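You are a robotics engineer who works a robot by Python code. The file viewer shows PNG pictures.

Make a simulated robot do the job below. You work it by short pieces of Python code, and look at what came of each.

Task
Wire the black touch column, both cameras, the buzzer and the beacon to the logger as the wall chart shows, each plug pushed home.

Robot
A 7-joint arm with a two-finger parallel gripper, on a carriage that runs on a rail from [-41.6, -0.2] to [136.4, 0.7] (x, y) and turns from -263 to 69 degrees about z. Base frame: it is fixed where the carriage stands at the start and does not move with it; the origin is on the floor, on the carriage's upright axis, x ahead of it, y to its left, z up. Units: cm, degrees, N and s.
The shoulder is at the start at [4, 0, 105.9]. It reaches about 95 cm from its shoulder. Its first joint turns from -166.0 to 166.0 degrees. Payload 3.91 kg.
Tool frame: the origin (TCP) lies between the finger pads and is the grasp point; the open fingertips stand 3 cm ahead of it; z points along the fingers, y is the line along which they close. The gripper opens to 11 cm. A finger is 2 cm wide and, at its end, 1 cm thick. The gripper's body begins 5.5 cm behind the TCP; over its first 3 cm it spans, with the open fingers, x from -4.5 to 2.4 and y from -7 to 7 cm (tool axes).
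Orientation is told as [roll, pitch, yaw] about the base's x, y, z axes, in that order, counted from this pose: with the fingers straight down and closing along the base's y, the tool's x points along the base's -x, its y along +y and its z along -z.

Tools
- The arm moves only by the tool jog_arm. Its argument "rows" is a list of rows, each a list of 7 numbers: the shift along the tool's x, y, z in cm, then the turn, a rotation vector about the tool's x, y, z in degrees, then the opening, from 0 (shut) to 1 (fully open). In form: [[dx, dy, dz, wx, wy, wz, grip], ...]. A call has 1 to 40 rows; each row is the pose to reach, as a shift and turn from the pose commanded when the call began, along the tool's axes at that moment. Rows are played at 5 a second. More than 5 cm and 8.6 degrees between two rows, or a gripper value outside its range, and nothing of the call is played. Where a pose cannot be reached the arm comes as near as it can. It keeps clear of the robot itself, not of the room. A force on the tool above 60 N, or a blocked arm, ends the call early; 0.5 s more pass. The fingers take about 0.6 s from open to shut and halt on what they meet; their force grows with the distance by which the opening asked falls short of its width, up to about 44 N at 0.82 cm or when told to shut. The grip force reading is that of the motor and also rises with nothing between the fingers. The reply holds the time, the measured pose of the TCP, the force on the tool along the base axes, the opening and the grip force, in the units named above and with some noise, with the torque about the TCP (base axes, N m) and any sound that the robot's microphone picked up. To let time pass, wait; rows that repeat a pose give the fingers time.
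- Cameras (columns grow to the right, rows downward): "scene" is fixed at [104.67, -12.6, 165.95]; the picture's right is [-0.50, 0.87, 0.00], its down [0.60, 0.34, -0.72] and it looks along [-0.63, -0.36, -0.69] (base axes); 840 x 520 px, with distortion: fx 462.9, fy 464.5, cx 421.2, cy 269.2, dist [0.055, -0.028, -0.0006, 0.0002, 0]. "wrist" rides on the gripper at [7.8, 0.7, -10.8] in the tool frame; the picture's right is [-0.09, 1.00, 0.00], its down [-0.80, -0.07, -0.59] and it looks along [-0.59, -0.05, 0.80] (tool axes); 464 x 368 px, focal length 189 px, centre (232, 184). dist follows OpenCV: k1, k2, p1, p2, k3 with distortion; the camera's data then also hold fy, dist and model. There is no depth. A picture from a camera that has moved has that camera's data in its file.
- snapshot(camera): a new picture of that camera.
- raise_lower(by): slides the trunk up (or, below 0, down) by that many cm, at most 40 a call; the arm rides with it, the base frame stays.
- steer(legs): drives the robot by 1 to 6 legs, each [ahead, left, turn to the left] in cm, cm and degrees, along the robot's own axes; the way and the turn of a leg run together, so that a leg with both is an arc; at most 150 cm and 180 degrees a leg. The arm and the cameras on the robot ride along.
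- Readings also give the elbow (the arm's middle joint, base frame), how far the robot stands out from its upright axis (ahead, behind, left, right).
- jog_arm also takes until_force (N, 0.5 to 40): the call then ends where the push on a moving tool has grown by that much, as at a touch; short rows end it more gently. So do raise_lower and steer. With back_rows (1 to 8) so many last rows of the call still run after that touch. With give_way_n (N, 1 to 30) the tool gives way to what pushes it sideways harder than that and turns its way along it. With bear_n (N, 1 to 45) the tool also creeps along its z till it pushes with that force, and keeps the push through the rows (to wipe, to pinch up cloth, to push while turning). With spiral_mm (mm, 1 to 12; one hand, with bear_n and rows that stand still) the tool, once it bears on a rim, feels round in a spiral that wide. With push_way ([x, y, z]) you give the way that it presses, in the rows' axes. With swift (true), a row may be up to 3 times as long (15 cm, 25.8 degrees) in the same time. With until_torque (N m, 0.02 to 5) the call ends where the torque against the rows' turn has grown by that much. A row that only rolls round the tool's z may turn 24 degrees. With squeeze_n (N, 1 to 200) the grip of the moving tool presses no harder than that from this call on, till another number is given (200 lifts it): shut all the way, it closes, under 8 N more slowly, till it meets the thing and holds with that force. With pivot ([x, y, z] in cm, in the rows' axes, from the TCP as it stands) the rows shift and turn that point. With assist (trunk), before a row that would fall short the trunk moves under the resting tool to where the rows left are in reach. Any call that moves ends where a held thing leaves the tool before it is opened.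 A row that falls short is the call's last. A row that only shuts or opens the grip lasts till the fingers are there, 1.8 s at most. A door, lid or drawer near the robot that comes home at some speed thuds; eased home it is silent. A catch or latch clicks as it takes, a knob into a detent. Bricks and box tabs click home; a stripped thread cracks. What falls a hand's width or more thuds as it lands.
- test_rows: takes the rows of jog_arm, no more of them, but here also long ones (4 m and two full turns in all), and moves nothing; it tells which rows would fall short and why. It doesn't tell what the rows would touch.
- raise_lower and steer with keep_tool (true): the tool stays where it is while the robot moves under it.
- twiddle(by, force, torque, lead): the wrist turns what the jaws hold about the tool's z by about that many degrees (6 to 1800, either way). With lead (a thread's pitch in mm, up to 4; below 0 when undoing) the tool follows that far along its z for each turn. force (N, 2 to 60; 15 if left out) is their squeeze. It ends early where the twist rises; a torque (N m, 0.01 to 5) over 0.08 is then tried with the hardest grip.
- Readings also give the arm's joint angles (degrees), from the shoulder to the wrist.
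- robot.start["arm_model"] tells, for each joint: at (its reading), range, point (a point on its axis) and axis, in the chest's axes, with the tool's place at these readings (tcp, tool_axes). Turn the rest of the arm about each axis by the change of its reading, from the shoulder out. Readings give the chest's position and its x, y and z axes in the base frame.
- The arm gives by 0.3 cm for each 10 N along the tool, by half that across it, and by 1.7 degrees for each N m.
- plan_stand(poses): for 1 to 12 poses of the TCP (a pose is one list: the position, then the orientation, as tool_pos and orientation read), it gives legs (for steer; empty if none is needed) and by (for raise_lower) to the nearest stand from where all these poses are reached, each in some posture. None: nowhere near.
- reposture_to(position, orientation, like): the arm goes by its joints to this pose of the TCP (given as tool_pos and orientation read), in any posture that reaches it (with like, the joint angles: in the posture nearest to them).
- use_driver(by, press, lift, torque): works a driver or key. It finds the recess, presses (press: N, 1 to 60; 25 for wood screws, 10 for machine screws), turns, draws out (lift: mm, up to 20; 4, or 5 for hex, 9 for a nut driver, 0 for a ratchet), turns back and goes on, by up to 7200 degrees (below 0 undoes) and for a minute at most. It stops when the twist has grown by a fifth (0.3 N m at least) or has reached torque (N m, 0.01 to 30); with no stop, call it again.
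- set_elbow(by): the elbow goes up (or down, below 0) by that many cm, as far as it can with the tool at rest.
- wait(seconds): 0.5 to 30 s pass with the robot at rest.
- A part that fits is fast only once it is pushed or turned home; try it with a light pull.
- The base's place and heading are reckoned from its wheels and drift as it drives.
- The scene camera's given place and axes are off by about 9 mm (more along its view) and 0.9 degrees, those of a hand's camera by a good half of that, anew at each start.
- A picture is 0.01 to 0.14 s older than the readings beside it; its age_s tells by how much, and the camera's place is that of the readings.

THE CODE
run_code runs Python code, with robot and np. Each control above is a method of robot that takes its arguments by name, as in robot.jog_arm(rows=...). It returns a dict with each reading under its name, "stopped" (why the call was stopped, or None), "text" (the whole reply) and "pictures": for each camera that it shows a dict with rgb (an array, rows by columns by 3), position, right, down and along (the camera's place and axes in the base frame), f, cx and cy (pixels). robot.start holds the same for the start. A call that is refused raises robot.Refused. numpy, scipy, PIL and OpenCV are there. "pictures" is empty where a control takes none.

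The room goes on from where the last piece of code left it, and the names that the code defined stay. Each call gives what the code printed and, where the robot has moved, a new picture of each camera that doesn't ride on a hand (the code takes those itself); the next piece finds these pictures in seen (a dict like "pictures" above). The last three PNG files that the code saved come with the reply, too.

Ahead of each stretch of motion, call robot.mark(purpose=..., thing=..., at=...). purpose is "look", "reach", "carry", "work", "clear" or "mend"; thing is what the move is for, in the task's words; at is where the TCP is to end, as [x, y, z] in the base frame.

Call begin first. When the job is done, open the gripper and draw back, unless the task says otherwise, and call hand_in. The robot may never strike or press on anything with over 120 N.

Request:
begin()

```text
The code runs in /workdir/runs/start0.
t: 0.0
tool_pos: [-24.44, -46.87, 113.43]
orientation: [0.0, 0.1, -0.1]
wrist_force: [-0.3, -0.4, 0.2]
ft_torque: [0.01, -0.01, 0.03]
finger_gap: 11.0
grip_force: 0.0
joint angles: [132.9, 24.9, 16.6, 79.9, -7.1, 76.2, -116.1]
elbow: [-8.23, -15.14, 138.88]
trunk travel left (down, up): [-50.4, 8.6]
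robot x, y, heading: [0.0, 0.06, 0.1]
stands out: [157.4, 62.7, 22.1, 53.8]
chest position: [-0.03, -0.06, 105.95]
chest axes: [[1.0, 0.0, 0.0], [0.0, 1.0, 0.0], [0.0, 0.0, 1.0]]
at 0 s; pictures: scene
```

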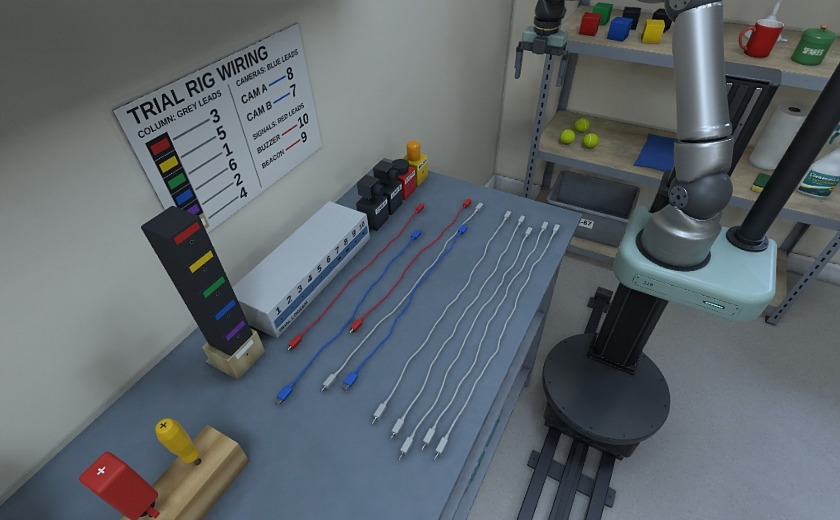

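```python
import pprint
from PIL import Image
s=robot.start
for k,v in s.items():
    if k!='pictures': print(k, v)
for k,v in s['pictures'].items():
    print(k,{a:(b if a!='rgb' else b.shape) for a,b in v.items()})
im=Image.fromarray(s['pictures']['scene']['rgb'])
im.crop((100,10,460,260)).resize((1440,1000),Image.LANCZOS).save('a.png')
im.crop((130,180,450,420)).resize((1280,960),Image.LANCZOS).save('b.png')
r=robot.snapshot(camera='wrist')
print(r.keys())
w=r['pictures']['wrist']
print({a:(b if a!='rgb' else b.shape) for a,b in w.items()})
Image.fromarray(w['rgb']).resize((928,736),Image.LANCZOS).save('c.png')
```

```text
stopped None
text t: 0.0
tool_pos: [-24.44, -46.87, 113.43]
orientation: [0.0, 0.1, -0.1]
wrist_force: [-0.3, -0.4, 0.2]
ft_torque: [0.01, -0.01, 0.03]
finger_gap: 11.0
grip_force: 0.0
joint angles: [132.9, 24.9, 16.6, 79.9, -7.1, 76.2, -116.1]
elbow: [-8.23, -15.14, 138.88]
trunk travel left (down, up): [-50.4, 8.6]
robot x, y, heading: [0.0, 0.06, 0.1]
stands out: [157.4, 62.7, 22.1, 53.8]
chest position: [-0.03, -0.06, 105.95]
chest axes: [[1.0, 0.0, 0.0], [0.0, 1.0, 0.0], [0.0, 0.0, 1.0]]
t 0.0
tool_pos [-24.44, -46.87, 113.43]
orientation [0.0, 0.1, -0.1]
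wrist_force [-0.3, -0.4, 0.2]
ft_torque [0.01, -0.01, 0.03]
finger_gap 11.0
grip_force 0.0
joint angles [132.9, 24.9, 16.6, 79.9, -7.1, 76.2, -116.1]
elbow [-8.23, -15.14, 138.88]
trunk travel left (down, up) [-50.4, 8.6]
robot x, y, heading [0.0, 0.06, 0.1]
stands out [157.4, 62.7, 22.1, 53.8]
chest position [-0.03, -0.06, 105.95]
chest axes [[1.0, 0.0, 0.0], [0.0, 1.0, 0.0], [0.0, 0.0, 1.0]]
arm_model {'at': [132.94, 24.87, 16.64, 79.93, -7.12, 76.24, -116.06], 'range': [[-164.0, 164.0], [-84.0, 118.0], [-147.0, 147.0], [2.0, 147.0], [-164.0, 164.0], [-115.0, 115.0], [-172.0, 172.0]], 'point': [[4.0, 0.0, -16.0], [4.0, 0.0, 0.0], [0.73, -3.51, 10.34], [-8.33, -14.84, 32.95], [-14.06, -25.49, 33.86], [-24.5, -46.85, 28.03], [-24.5, -46.85, 21.03]], 'axis': [[0.0, 0.0, -1.0], [0.7321, -0.6812, 0.0], [-0.2864, -0.3078, 0.9073], [0.8784, -0.4624, 0.1204], [-0.4267, -0.8725, -0.238], [0.8983, -0.4393, 0.0], [0.0001, 0.0001, -1.0]], 'slides': [False, False, False, False, False, False, False], 'tcp': [-24.5, -46.85, 7.53], 'tool_axes': [[-1.0, 0.0, -0.0001], [0.0, 1.0, 0.0001], [0.0001, 0.0001, -1.0]]}
scene {'position': array([104.67, -12.6 , 165.95]), 'right': array([-0.4953,  0.8687,  0.    ]), 'down': array([ 0.6032,  0.3439, -0.7196]), 'along': array([-0.6251, -0.3564, -0.6944]), 'f': 462.9, 'cx': 421.2, 'cy': 269.2, 'fy': 464.5, 'dist': array([ 0.055 , -0.028 , -0.0006,  0.0002,  0.    ]), 'model': 'radial', 'age_s': 0.037, 'rgb': (520, 840, 3)}
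wrist {'position': array([-32.29, -46.17, 124.22]), 'right': array([8.710e-02, 9.962e-01, 8.000e-04]), 'down': array([ 0.801 , -0.0705,  0.5946]), 'along': array([ 0.5924, -0.0512, -0.804 ]), 'f': 188.6, 'cx': 232.0, 'cy': 184.0, 'age_s': 0.03, 'rgb': (368, 464, 3)}
dict_keys(['stopped', 'text', 'taken', 'pictures'])
{'position': array([-32.29, -46.17, 124.22]), 'right': array([8.710e-02, 9.962e-01, 8.000e-04]), 'down': array([ 0.801 , -0.0705,  0.5946]), 'along': array([ 0.5924, -0.0512, -0.804 ]), 'f': 188.6, 'cx': 232.0, 'cy': 184.0, 'age_s': 0.03, 'rgb': (368, 464, 3)}
at 0 s; pictures: a.png, b.png, c.png
```

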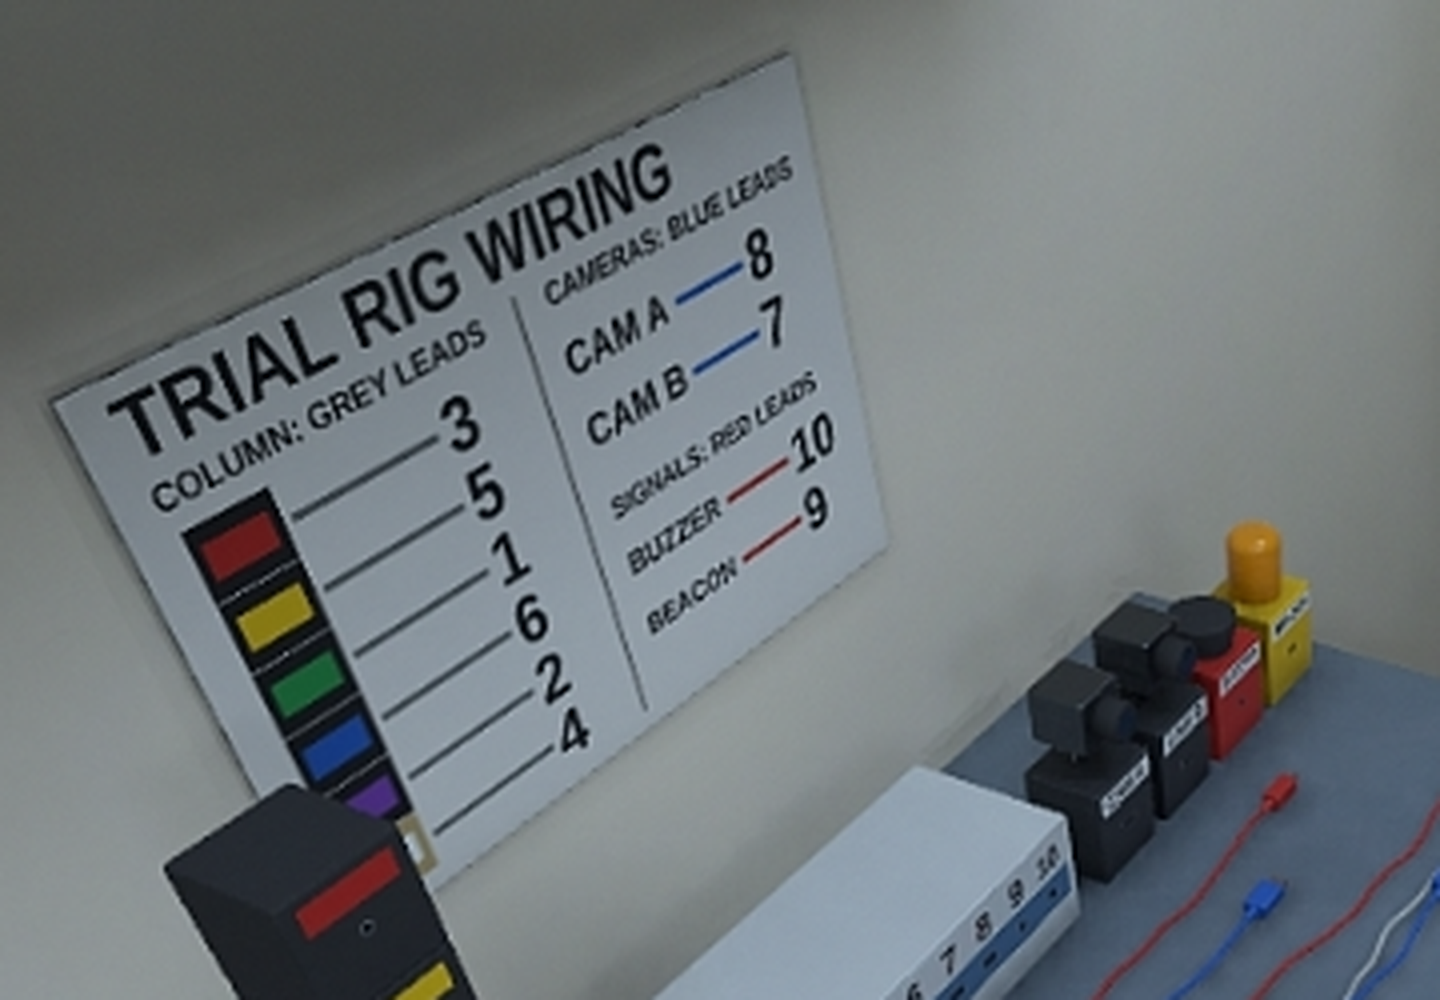

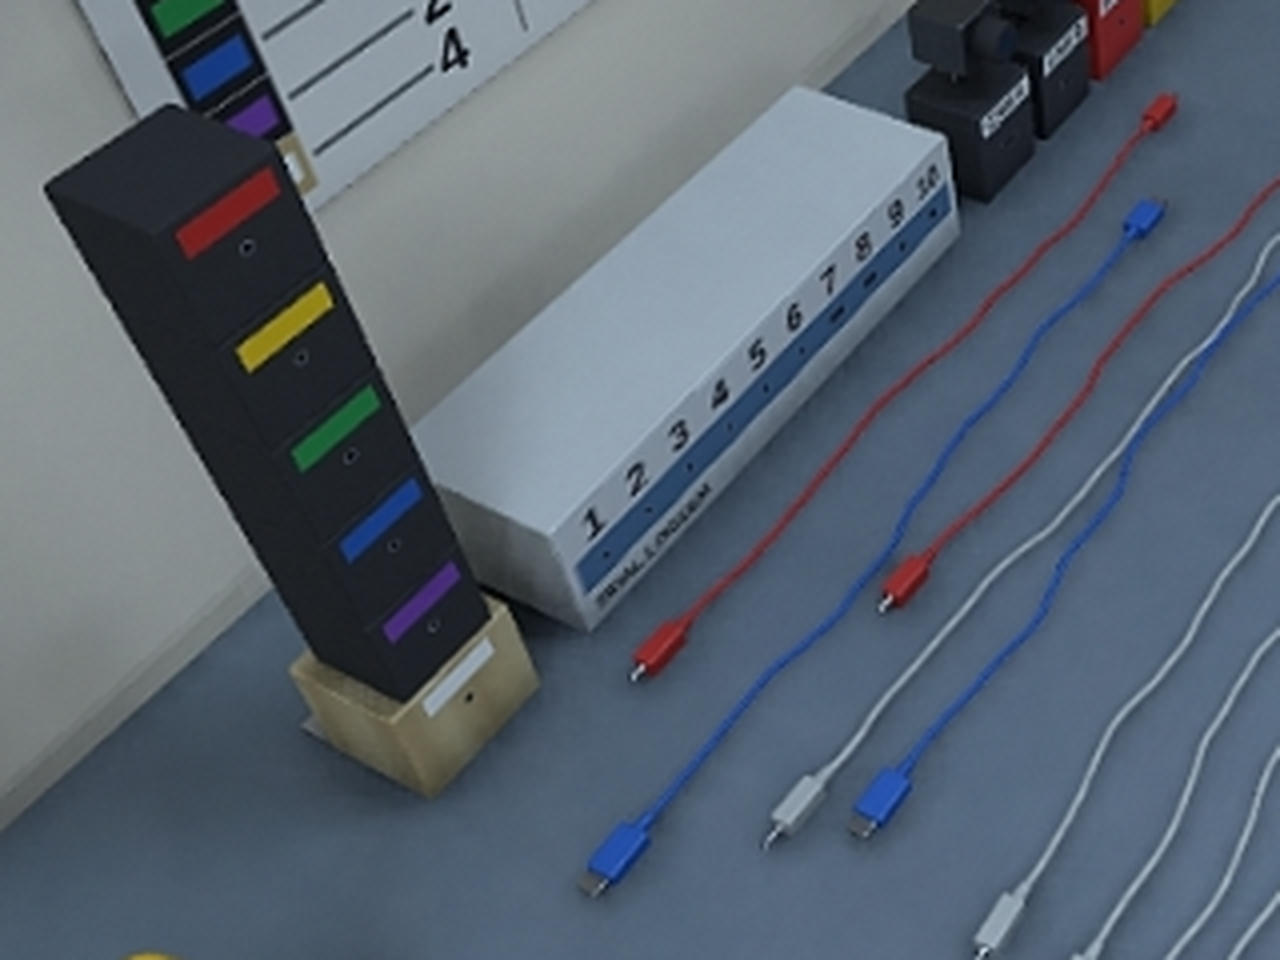

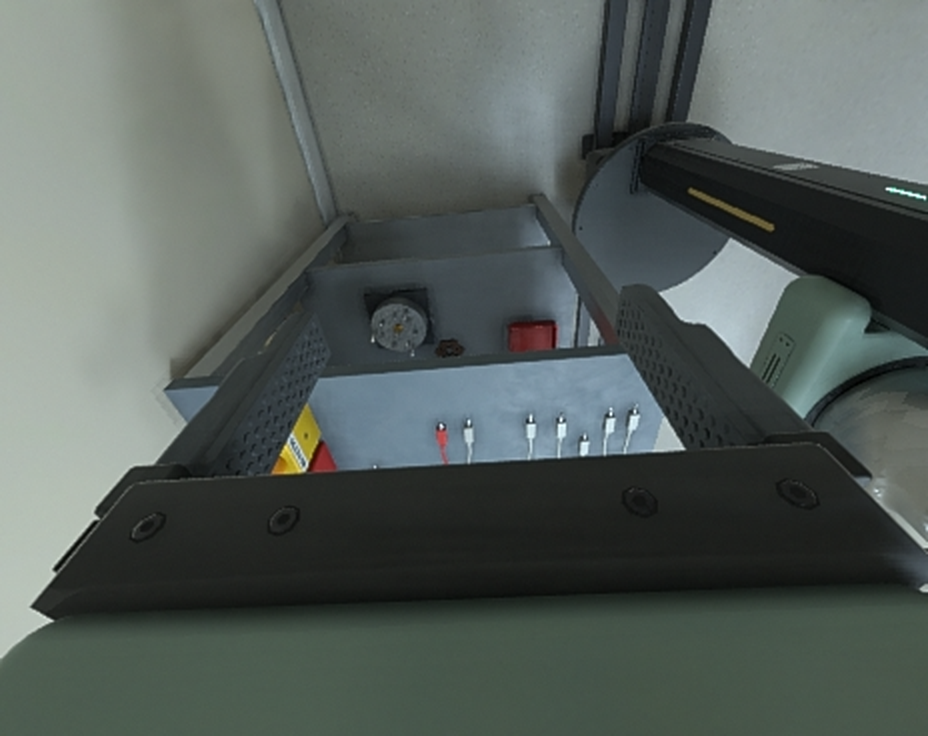

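```python
import cv2
from scipy.spatial.transform import Rotation as Rot
from scipy.optimize import least_squares
np.set_printoptions(precision=2,suppress=True,linewidth=150)
def snap(cam,n=1):
    ps=[robot.snapshot(camera=cam)['pictures'][cam] for _ in range(n)]
    p=dict(ps[-1]); p['rgb']=np.mean([q['rgb'].astype(float) for q in ps],0)
    for k in ['position','right','down','along']:
        p[k]=np.mean([q[k] for q in ps],0)
    return p
def Kof(p):
    return np.array([[p['f'],0,p['cx']],[0,p.get('fy',p['f']),p['cy']],[0,0,1.]]), np.array(p.get('dist',np.zeros(5)),float)
def Rc(p): return np.array([p['right'],p['down'],p['along']]).T
def ray(p,uv):
    K,d=Kof(p)
    x=cv2.undistortPoints(np.array(uv,float).reshape(-1,1,2),K,d).reshape(-1,2)
    v=np.c_[x,np.ones(len(x))]@Rc(p).T
    v/=np.linalg.norm(v,axis=1)[:,None]
    return v[0] if np.ndim(uv)==1 else v
def proj(p,X):
    K,d=Kof(p); X=np.array(X,float)
    Y=(X.reshape(-1,3)-p['position'])@Rc(p)
    uv=cv2.projectPoints(Y,np.zeros(3),np.zeros(3),K,d)[0].reshape(-1,2)
    return uv[0] if X.ndim==1 else uv
def onplane(p,uv,val,ax=2):
    v=ray(p,uv); t=(val-p['position'][ax])/v[...,ax]
    return p['position']+v*np.asarray(t)[...,None]
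def tri(obs):
    A=np.zeros((3,3));b=np.zeros(3)
    for p,uv in obs:
        v=ray(p,uv);M=np.eye(3)-np.outer(v,v);A+=M;b+=M@p['position']
    X=np.linalg.solve(A,b)
    return X,[np.linalg.norm(proj(p,X)-uv) for p,uv in obs]
from PIL import ImageDraw
def crop(p,box,sc,name,grid=10,gain=1,gamma=1,pts=None):
    a=np.clip(255*(np.clip(p['rgb']*gain/255.,0,1))**gamma,0,255).astype(np.uint8)
    im=Image.fromarray(a).crop(box).resize((int((box[2]-box[0])*sc),int((box[3]-box[1])*sc)),Image.BICUBIC)
    d=ImageDraw.Draw(im)
    if grid:
        for x in range((box[0]//grid+1)*grid,box[2],grid):
            X=(x-box[0]+.5)*sc; d.line([X,0,X,8],fill='yellow'); d.text((X+2,8),str(x),fill='yellow')
        for y in range((box[1]//grid+1)*grid,box[3],grid):
            Y=(y-box[1]+.5)*sc; d.line([0,Y,8,Y],fill='yellow'); d.text((10,Y-5),str(y),fill='yellow')
    if pts is not None:
        for u,v in np.reshape(pts,(-1,2)):
            X=(u-box[0]+.5)*sc;Y=(v-box[1]+.5)*sc
            d.line([X-5,Y,X+5,Y],fill='magenta');d.line([X,Y-5,X,Y+5],fill='magenta')
    im.save(name)
S0=snap('scene',12); W0=snap('wrist',12)
crop(W0,(130,170,340,250),7,'a.png')
crop(S0,(340,130,580,260),6,'b.png',gamma=0.8)
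crop(S0,(260,300,480,470),6,'c.png',gamma=0.8)
```

```text
at 0 s; pictures: a.png, b.png, c.png
```

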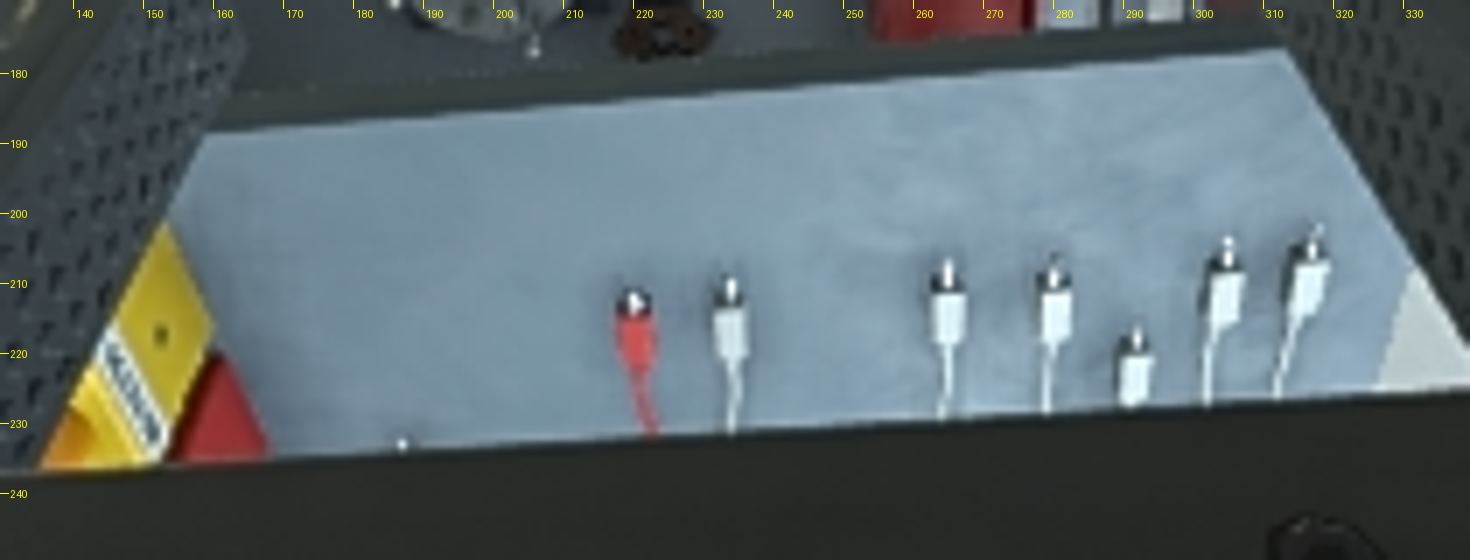

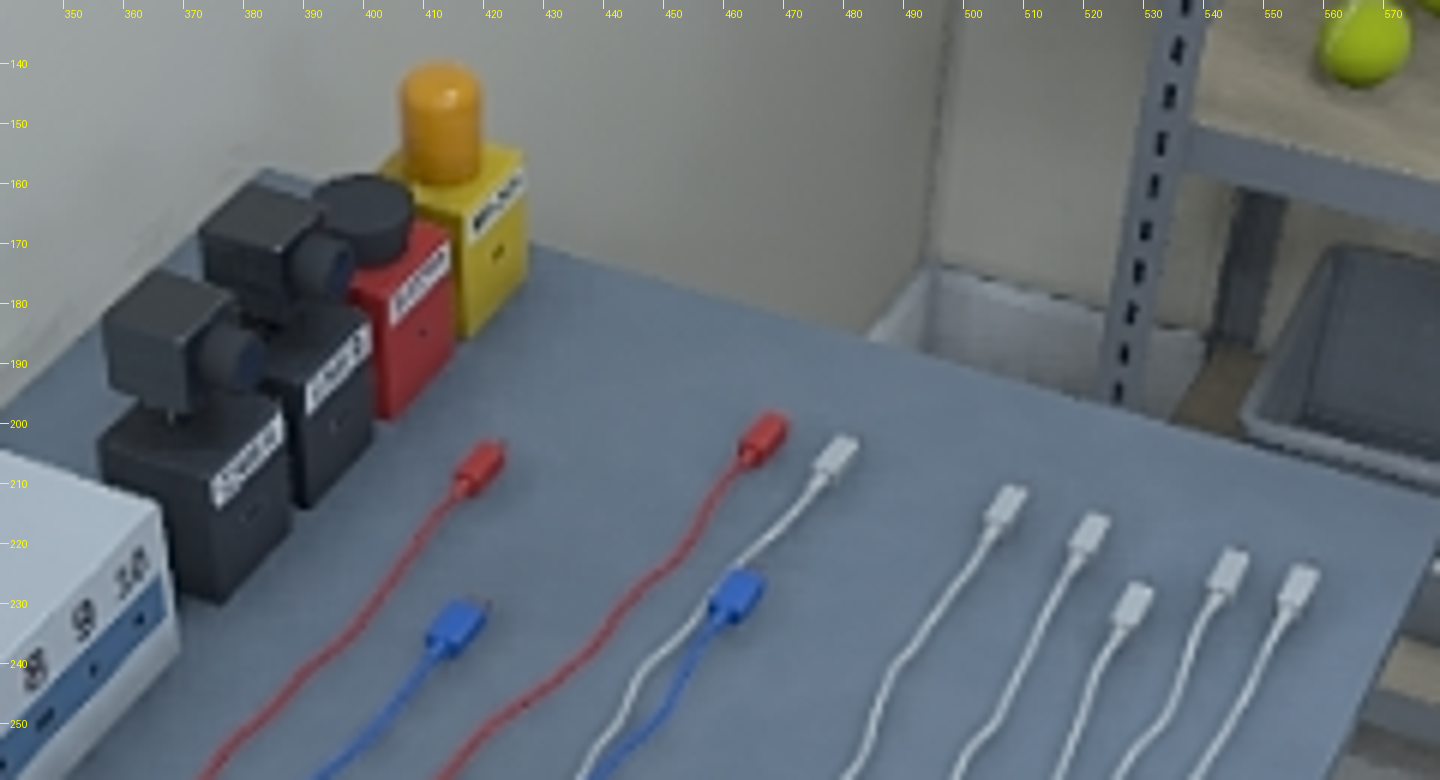

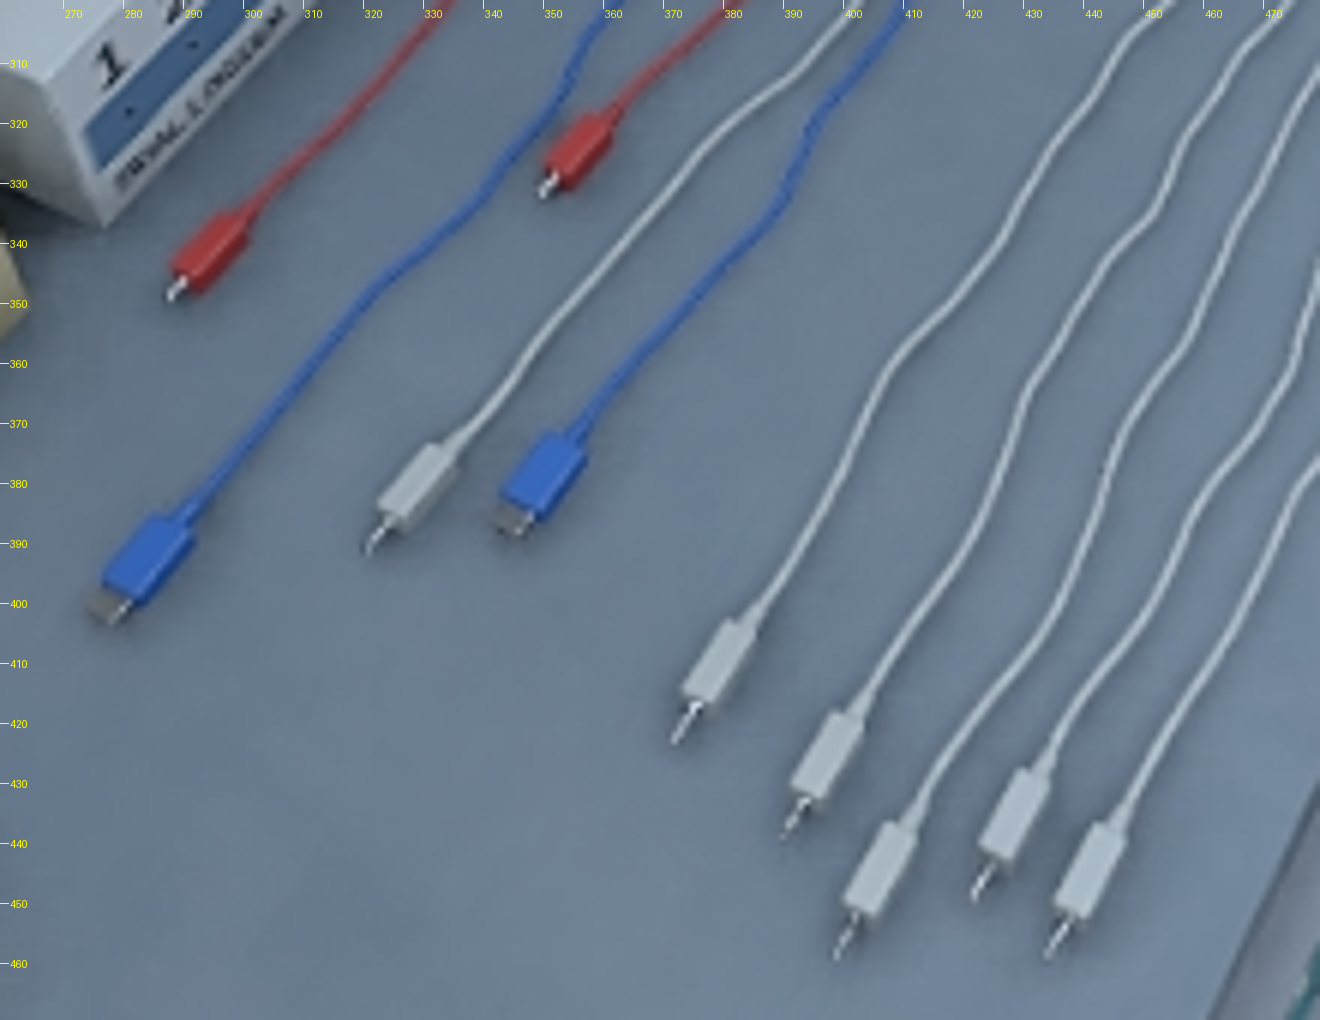

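```python
pairs=[((466.8,202.3),(220.5,217.5)),((478.5,205.5),(234,216.5)),((507,213.7),(265,214.3)),((521,218.3),(280.3,214)),((528,230),(291.7,223)),((544,224.3),(304.5,211.5)),((555.7,227),(316.5,210)),((422.5,171.3),(152.5,217.3))]
for a,b in pairs: print(tri([(S0,a),(W0,b)]))
crop(S0,(135,195,285,385),6,'a.png',gamma=0.6)
crop(S0,(255,195,385,345),8,'b.png',gamma=0.8)
crop(S0,(350,135,435,235),11,'c.png',gamma=0.55)
```

```text
(array([  5.38, -53.47,  88.59]), [np.float64(3.445923908394284), np.float64(3.5786781101840157)])
(array([  5.18, -49.86,  88.71]), [np.float64(3.783437412648782), np.float64(3.8916689633254222)])
(array([  4.74, -41.56,  88.9 ]), [np.float64(3.7751975688781894), np.float64(3.842150229767364)])
(array([  4.8 , -37.55,  89.01]), [np.float64(3.7383272024105874), np.float64(3.7958874722580647)])
(array([  8.53, -34.21,  89.02]), [np.float64(3.791037345540098), np.float64(3.618068564912206)])
(array([  4.21, -31.39,  89.12]), [np.float64(3.7632826307497798), np.float64(3.8912407737331454)])
(array([  3.82, -28.41,  89.19]), [np.float64(3.674773144743777), np.float64(3.858403505679039)])
(array([  1.42, -70.27,  90.98]), [np.float64(3.1775856622975245), np.float64(3.9849624338913)])
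at 0 s; pictures: a.png, b.png, c.png
```

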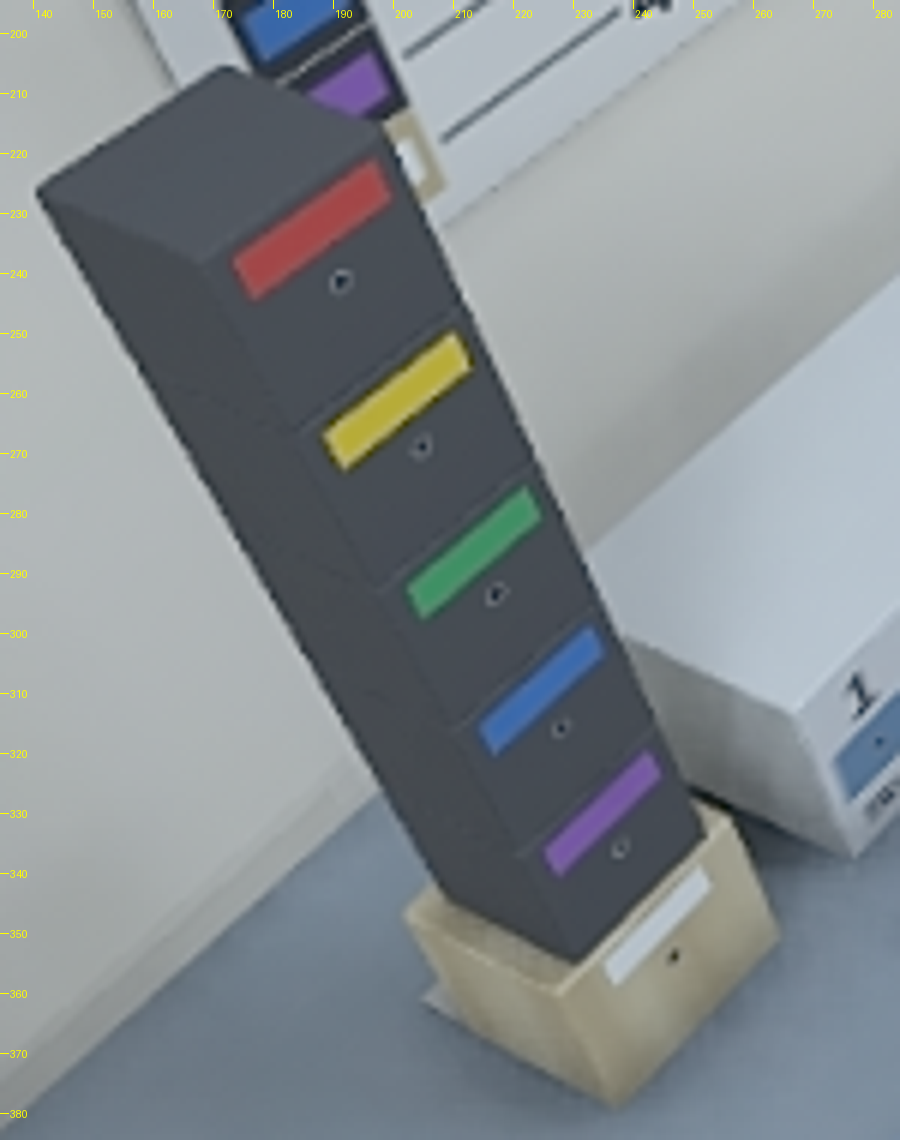

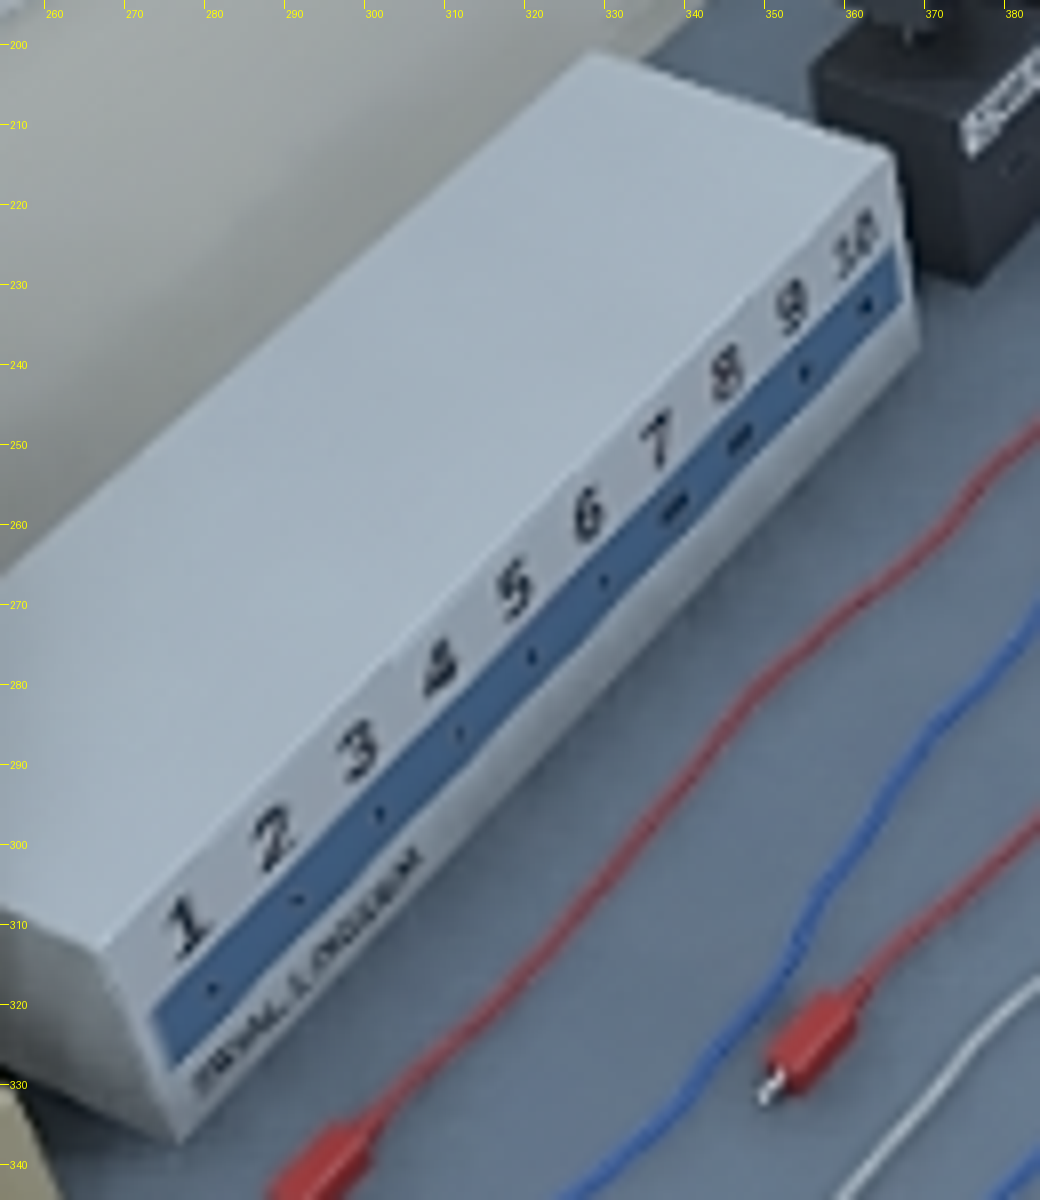

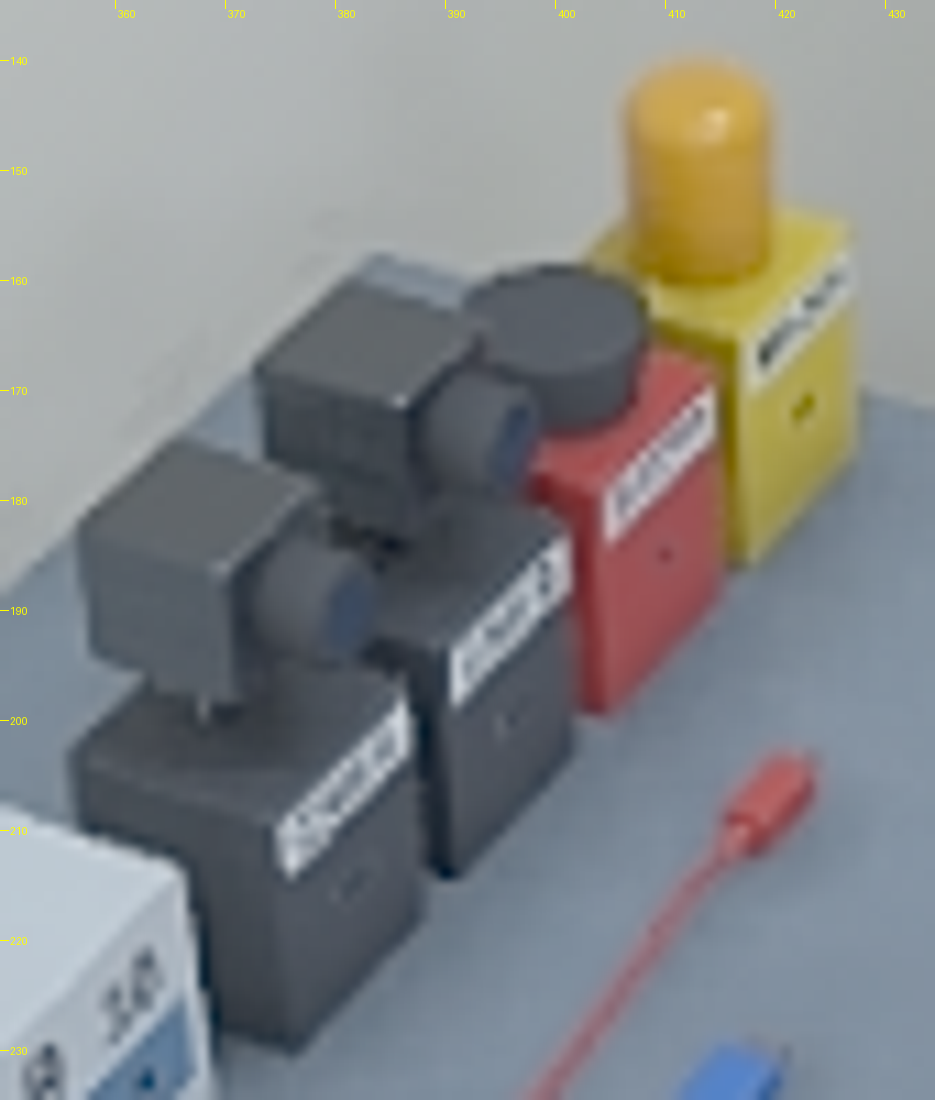

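```python
ZT=88.0
for n,uv in dict(logL=(276.8,337.3),logR=(369.5,238),baseL=(236.7,379),baseR=(264,350.5),camA_L=(376,230),camA_R=(388,217.5),camB_L=(390.5,214),camB_R=(401.5,202),buzL=(404.5,199.5),buzR=(415,188.5),beaL=(417.3,186),beaR=(427.3,176),tabBack=(384,158),tabFront=(580,213),tabF2=(462,466),tabBack2=(135,383)).items():
    print(n,onplane(S0,uv,ZT))
pl=dict(r1a=(294.3,341),r1b=(419.3,207.3),b1a=(284,392.5),b1b=(415.3,234),r2a=(355.7,324.7),r2b=(466.8,202.3),g0a=(328.5,380.5),g0b=(478.5,205.5),b2a=(349.7,379),b2b=(462.3,229),g1a=(379,410),g1b=(507,213.7),g2a=(397,425.5),g2b=(521,218.3),g3a=(405.7,444.5),g3b=(528,230),g4a=(428.3,435.5),g4b=(544,224.3),g5a=(441,444.5),g5b=(555.7,227))
P0={k:onplane(S0,v,ZT+.6) for k,v in pl.items()}
for k in P0: print(k,P0[k])
for k in P0:
    if k[-1]=='a': print(k,np.linalg.norm(P0[k]-P0[k[:-1]+'b']))
logpx=[(281,318),(291.7,307),(302,296.2),(312,286.2),(321,276.5),(330,267),(338.7,258),(347,249.2),(355,241),(362.7,232.7)]
yl=onplane(S0,(276.8,337.3),ZT)[1]
for uv in logpx: print(onplane(S0,uv,yl,1))
colpx=[(191.2,241.2),(204.7,268.8),(217,293.5),(227.8,315.8),(237.8,335.8),(246.8,353.8)]
yc=onplane(S0,(236.7,379),ZT)[1]
for uv in colpx: print(onplane(S0,uv,yc,1))
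devpx=[(381,215.3),(395.3,200.3),(410,184.8),(422.5,171.4)]
yd=onplane(S0,(376,230),ZT)[1]
for uv in devpx: print(onplane(S0,uv,yd,1))
# top-down rectification
xs=np.arange(100,-15,-.1); ys=np.arange(-90,-15,.1)
G=np.stack(np.meshgrid(xs,ys),-1).reshape(-1,2); G=np.c_[G,np.full(len(G),ZT+.4)]
uv=proj(S0,G).reshape(len(ys),len(xs),2).astype(np.float32)
top=cv2.remap(S0['rgb'].astype(np.float32),uv[...,0],uv[...,1],cv2.INTER_CUBIC)
im=Image.fromarray(np.clip(top*1.2,0,255).astype(np.uint8));d=ImageDraw.Draw(im)
for x in range(-10,100,10): d.text(((100-x)*10,0),str(x),fill='yellow'); d.line([(100-x)*10,0,(100-x)*10,15],fill='yellow')
for y in range(-90,-15,10): d.text((0,(y+90)*10),str(y),fill='yellow'); d.line([0,(y+90)*10,15,(y+90)*10],fill='yellow')
im.save('a.png')
```

```text
logL [ 67.27 -68.74  88.  ]
logR [ 31.04 -70.08  88.  ]
baseL [ 78.62 -68.49  88.  ]
baseR [ 71.08 -68.68  88.  ]
camA_L [ 27.47 -70.43  88.  ]
camA_R [ 21.36 -70.56  88.  ]
camB_L [ 19.69 -70.81  88.  ]
camB_R [ 13.42 -71.08  88.  ]
buzL [ 11.96 -70.97  88.  ]
buzR [  5.72 -71.12  88.  ]
beaL [  4.26 -71.18  88.  ]
beaR [ -1.88 -71.21  88.  ]
tabBack [ -4.07 -88.34  88.  ]
tabFront [ -6.39 -25.65  88.  ]
tabF2 [ 72.22 -23.24  88.  ]
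tabBack2 [ 88.6  -84.58  88.  ]
r1a [ 66.52 -64.53  88.6 ]
r1b [ 13.79 -65.03  88.6 ]
b1a [ 76.64 -58.21  88.6 ]
b1b [ 24.35 -60.17  88.6 ]
r2a [ 56.77 -56.03  88.6 ]
r2b [  5.13 -54.54  88.6 ]
g0a [ 70.51 -52.57  88.6 ]
g0b [  4.88 -51.04  88.6 ]
b2a [ 68.25 -49.23  88.6 ]
b2b [ 16.43 -50.42  88.6 ]
g1a [ 70.88 -40.73  88.6 ]
g1b [  4.47 -42.69  88.6 ]
g2a [ 71.8  -36.29  88.6 ]
g2b [  4.52 -38.64  88.6 ]
g3a [ 73.99 -33.17  88.6 ]
g3b [  8.31 -35.24  88.6 ]
g4a [ 70.66 -30.57  88.6 ]
g4b [  3.97 -32.4   88.6 ]
g5a [ 70.98 -27.89  88.6 ]
g5b [  3.55 -29.36  88.6 ]
r1a 52.732552709283645
b1a 52.327008554513746
r2a 51.664210069872794
g0a 65.64882466430552
b2a 51.827116765270596
g1a 66.44414059392537
g2a 67.32450085904367
g3a 65.71256004520133
g4a 66.71818249940965
g5a 67.44092864780947
[ 64.87 -68.74  91.74]
[ 61.55 -68.74  91.88]
[ 58.2  -68.74  92.07]
[ 54.84 -68.74  92.14]
[ 51.65 -68.74  92.39]
[ 48.35 -68.74  92.59]
[ 45.04 -68.74  92.74]
[ 41.76 -68.74  92.95]
[ 38.5  -68.74  93.07]
[ 35.22 -68.74  93.31]
[ 75.62 -68.49 120.62]
[ 75.49 -68.49 114.84]
[ 75.31 -68.49 109.  ]
[ 75.17 -68.49 103.17]
[ 74.98 -68.49  97.31]
[ 74.78 -68.49  91.49]
[ 24.72 -70.43  91.03]
[ 17.55 -70.43  91.38]
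[  9.66 -70.43  91.79]
[  2.48 -70.43  92.23]
at 0 s; pictures: a.png
```

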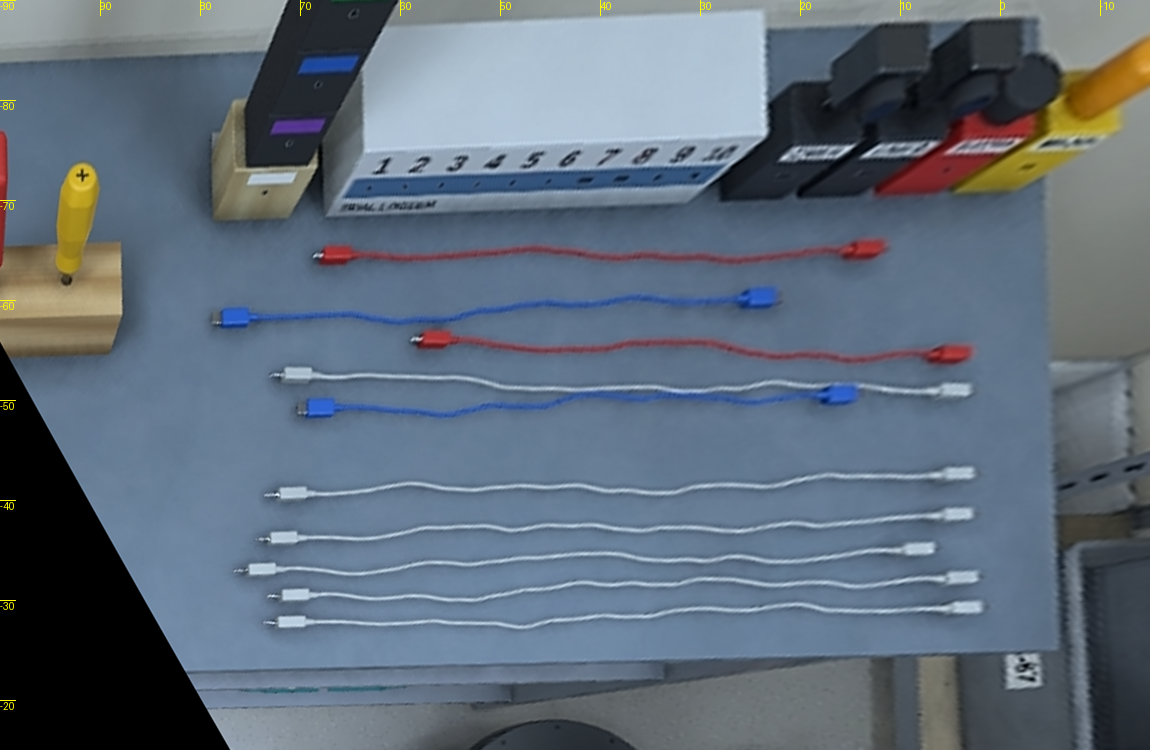

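```python
AM=robot.start['arm_model']
def fk(q,chest):
    R=np.eye(3);t=np.zeros(3);pts=[]
    for i in range(7):
        a=np.array(AM['axis'][i]);a=a/np.linalg.norm(a);p=np.array(AM['point'][i])
        pts.append(R@p+t+chest)
        Ri=Rot.from_rotvec(a*np.radians(q[i]-AM['at'][i])).as_matrix()
        t=t+R@(p-Ri@p);R=R@Ri
    return R@np.array(AM['tcp'])+t+chest,R@np.array(AM['tool_axes']).T,np.array(pts)
R0=np.diag([-1.,1,-1])
def o2R(o): return Rot.from_euler('xyz',o,degrees=True).as_matrix()@R0
def R2o(R): return Rot.from_matrix(R@R0.T).as_euler('xyz',degrees=True)
def Rdir(az,tilt=45):
    d=np.array([np.cos(np.radians(az)),np.sin(np.radians(az)),0]);ez=np.array([0,0,1.]);t=np.radians(tilt)
    z=-np.cos(t)*ez+np.sin(t)*d;x=np.cos(t)*d+np.sin(t)*ez
    return np.c_[x,np.cross(z,x),z]
lo,hi=np.array(AM['range']).T
def ik(p,R,chest,q0):
    def f(q):
        P,Q,_=fk(q,chest)
        return np.r_[P-p,30*Rot.from_matrix(Q@R.T).as_rotvec(),0.002*(q-q0),0.004*q[2]]
    s=least_squares(f,np.clip(q0,lo+1,hi-1),bounds=(lo,hi))
    return s.x,np.linalg.norm(s.fun[:6])
for bx in (34,):
    ch=np.array([bx,0,105.95]);q=np.array(AM['at'])
    for n,tip,az in [('b1b',(24,-60,89),180),('camA',(24,-68,92),270),('r2b',(5,-54,89),180),('beacon',(1.5,-69,92),270),('g5b',(3.5,-29,89),180),('log6',(48,-68,92),270),('log1',(65,-68,92),270),('b1a',(76,-58,89),360),('g5a',(71,-28,89),360),('r2a',(57,-56,89),360),('base',(75,-67,92),270),('top',(75,-67,121),270)]:
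        R=Rdir(az);p=np.array(tip)-2.6*R[:,2]
        q,e=ik(p,R,ch,q);print(n,q.round(0),round(e,2),fk(q,ch)[2][3].round(0),R2o(R).round())
crop(S0,(490,0,600,100),9,'a.png',gamma=0.7)
crop(W0,(0,100,464,368),3,'b.png',gamma=0.6,grid=20)
```

```text
b1b [ 87.  50.  -1.  84. -53.  62. -55.] 0.0 [ 39. -31. 128.] [-0. 45. -0.]
camA [ 104.   39.   -2.  100.  -76.  -12. -115.] 0.0 [ 31. -26. 133.] [-0. 45. 90.]
r2b [102.  46.  -7.  93. -60.  45. -61.] 0.0 [ 31. -29. 130.] [-0. 45. -0.]
beacon [ 121.   53.   -6.   73. -115.  -30.  -85.] 0.0 [ 21. -28. 126.] [-0. 45. 90.]
g5b [ 118.   26.   -4.  137. -104.   36.  -24.] 0.0 [ 28. -17. 139.] [-0. 45. -0.]
log6 [  80.   38.    1.  102. -118.    9.  -55.] 0.0 [ 43. -26. 133.] [-0. 45. 90.]
log1 [ 67.  45.   7.  88. -81.  23. -83.] 0.0 [ 50. -27. 130.] [-0. 45. 90.]
b1a [  71.   52.    2.   79. -121.  -48. -111.] 0.0 [ 49. -31. 126.] [  0.  45. 180.]
g5a [  60.   24.    0.  140.  -76.  -39. -158.] 0.0 [ 48. -17. 139.] [  0.  45. 180.]
r2a [  82.   45.   -8.   94. -117.  -60. -130.] 0.0 [ 42. -29. 130.] [  0.  45. 180.]
base [ 55.  51.   1.  77. -64.  29. -93.] 0.0 [ 56. -26. 127.] [-0. 45. 90.]
top [  57.   39.    6.   51.  -35.   57. -133.] 0.0 [ 53. -22. 133.] [-0. 45. 90.]
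at 0 s; pictures: a.png, b.png
```

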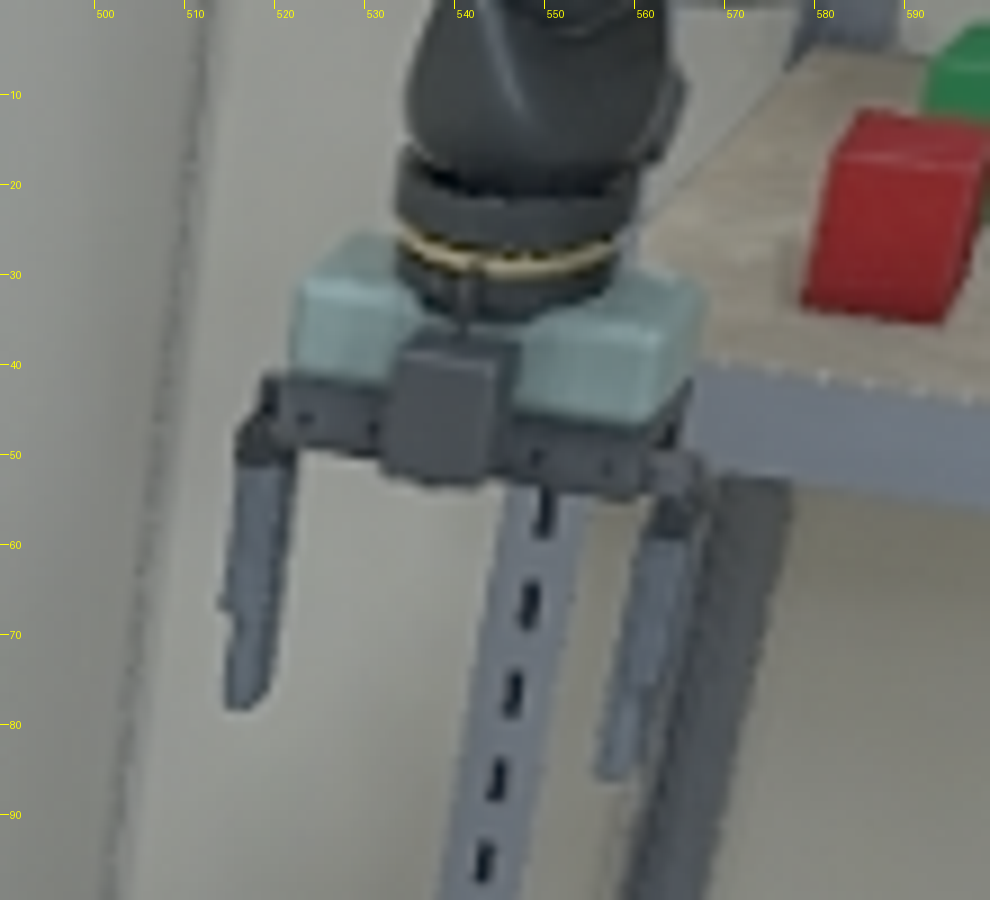

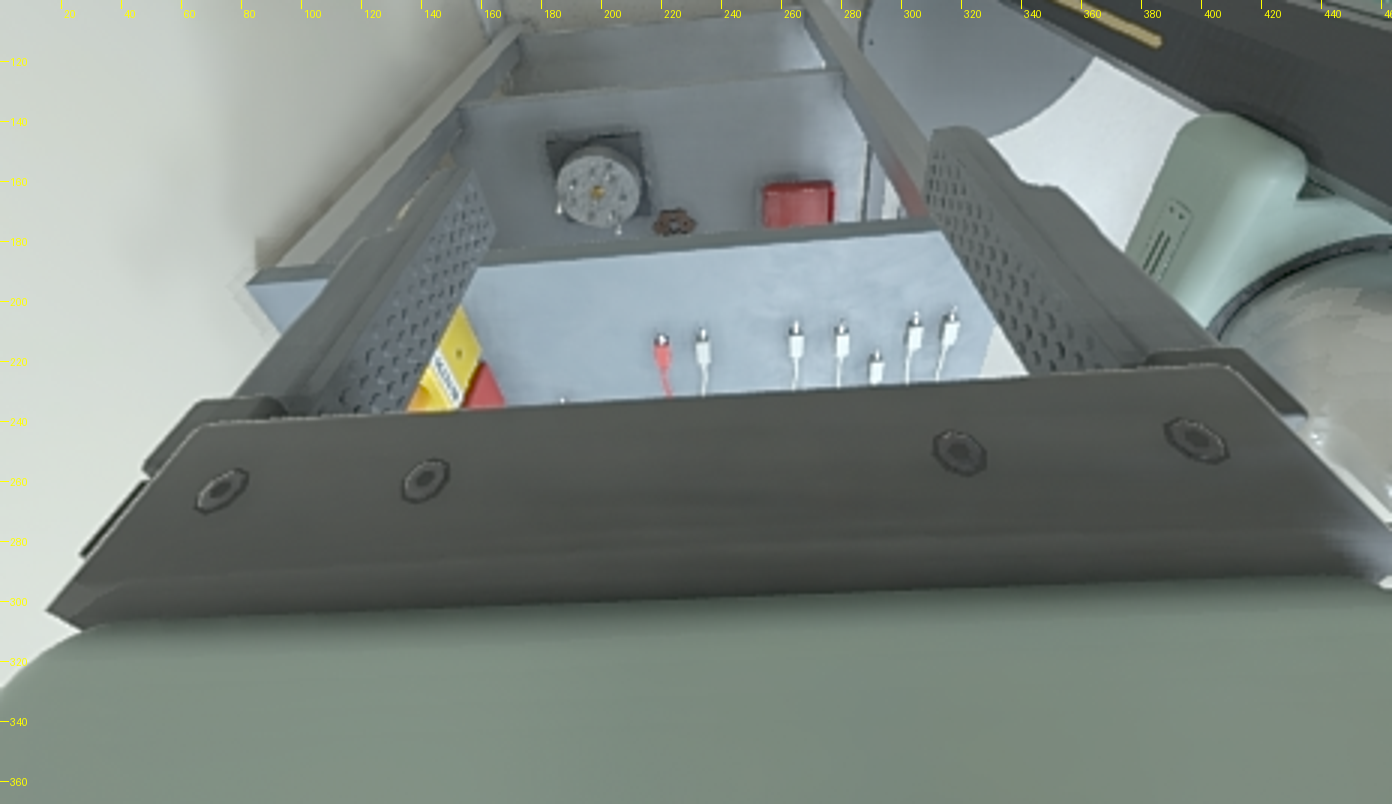

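```python
def ik(p,R,chest,q0):
    def f(q):
        P,Q,_=fk(q,chest)
        return np.r_[P-p,30*Rot.from_matrix(Q@R.T).as_rotvec(),0.002*(q-q0),0.004*q[2]]
    s=least_squares(f,np.clip(q0,lo+1,hi-1),bounds=(lo,hi))
    return s.x,np.linalg.norm(s.fun[:6])
L=[('b1b',(24,-60,89),180),('camA',(24,-68,92),270),('r2b',(5,-54,89),180),('beacon',(1.5,-69,92),270),('g5b',(3.5,-29,89),180),('log10',(35,-68,92),270),('log6',(48,-68,92),270),('log1',(65,-68,92),270),('b1a',(76,-58,89),360),('g5a',(71,-28,89),360),('r2a',(57,-56,89),360),('base',(75,-67,92),270),('top',(75,-67,121),270)]
for bx,hz,t in ((36,93,42),(36,88,45)):
    ch=np.array([bx,0,hz]);print(bx,hz,t)
    for n,tip,az in L:
        R=Rdir(az,t);p=np.array(tip)-2.6*R[:,2]
        q,e=ik(p,R,ch,np.array([90,40,0,90,0,40,-90.]));print(n,q.round(0),round(e,2),fk(q,ch)[2][3].round(0))
```

```text
36 93 42
b1b [ 86.  39.  -7.  80. -41.  66. -72.] 0.0 [ 41. -27. 120.]
camA [ 137.   36.   44.   91.  -33.   22. -172.] 0.01 [ 24. -19. 122.]
r2b [104.  35.  -9.  87. -45.  51. -83.] 0.0 [ 34. -24. 122.]
beacon [ 158.   80.   99.   69.  -90.   59. -172.] 3.2 [  7. -17. 100.]
g5b [119.   8.  -7. 130. -68.  35. -71.] 0.0 [ 35.  -7. 130.]
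log10 [ 110.   28.   19.   96.  -16.   16. -172.] 0.0 [ 34. -20. 125.]
log6 [  86.   27.    6.   95.  -28.   18. -148.] 0.0 [ 42. -21. 125.]
log1 [  65.   34.    1.   83.  -38.   29. -126.] 0.0 [ 50. -22. 122.]
b1a [  66.   41.   -7.   76. -127.  -60.  -98.] 0.0 [ 51. -26. 119.]
g5a [  66.    3.    5.  136. -113.  -39. -115.] 0.0 [ 43.  -5. 131.]
r2a [  85.   33.   -4.   90. -130.  -66. -114.] 0.0 [ 42. -24. 123.]
base [  56.   41.    0.   72.  -38.   37. -121.] 0.0 [ 55. -23. 119.]
top [  56.   48.   -3.   12.  -20.   81. -151.] 2.12 [ 57. -26. 115.]
36 88 45
b1b [ 85.  36.  -7.  78. -44.  72. -75.] 0.0 [ 42. -26. 116.]
camA [ 141.   34.   50.   90.  -33.   24. -172.] 0.01 [ 24. -17. 118.]
r2b [103.  32.  -9.  85. -47.  56. -85.] 0.0 [ 34. -23. 118.]
beacon [ 158.   78.  103.   68.  -90.   60. -172.] 3.38 [  7. -17.  97.]
g5b [119.   3.  -6. 128. -64.  40. -77.] 0.0 [ 37.  -5. 126.]
log10 [ 113.   24.   23.   95.  -17.   18. -172.] 0.0 [ 34. -18. 121.]
log6 [  86.   23.    6.   94.  -26.   20. -150.] 0.0 [ 42. -18. 121.]
log1 [  65.   31.    1.   82.  -38.   31. -127.] 0.0 [ 50. -21. 119.]
b1a [  67.   38.   -6.   74. -126.  -63.  -96.] 0.0 [ 50. -25. 115.]
g5a [  67.   -3.    5.  134. -117.  -45. -108.] 0.0 [ 41.  -2. 126.]
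r2a [  87.   30.   -4.   88. -130.  -71. -111.] 0.0 [ 41. -22. 119.]
base [  55.   38.    0.   70.  -39.   40. -122.] 0.0 [ 55. -22. 116.]
top [  55.   46.   -3.   12.  -21.   80. -151.] 3.73 [ 57. -25. 112.]
at 0 s; pictures: none, as the robot has not moved
```

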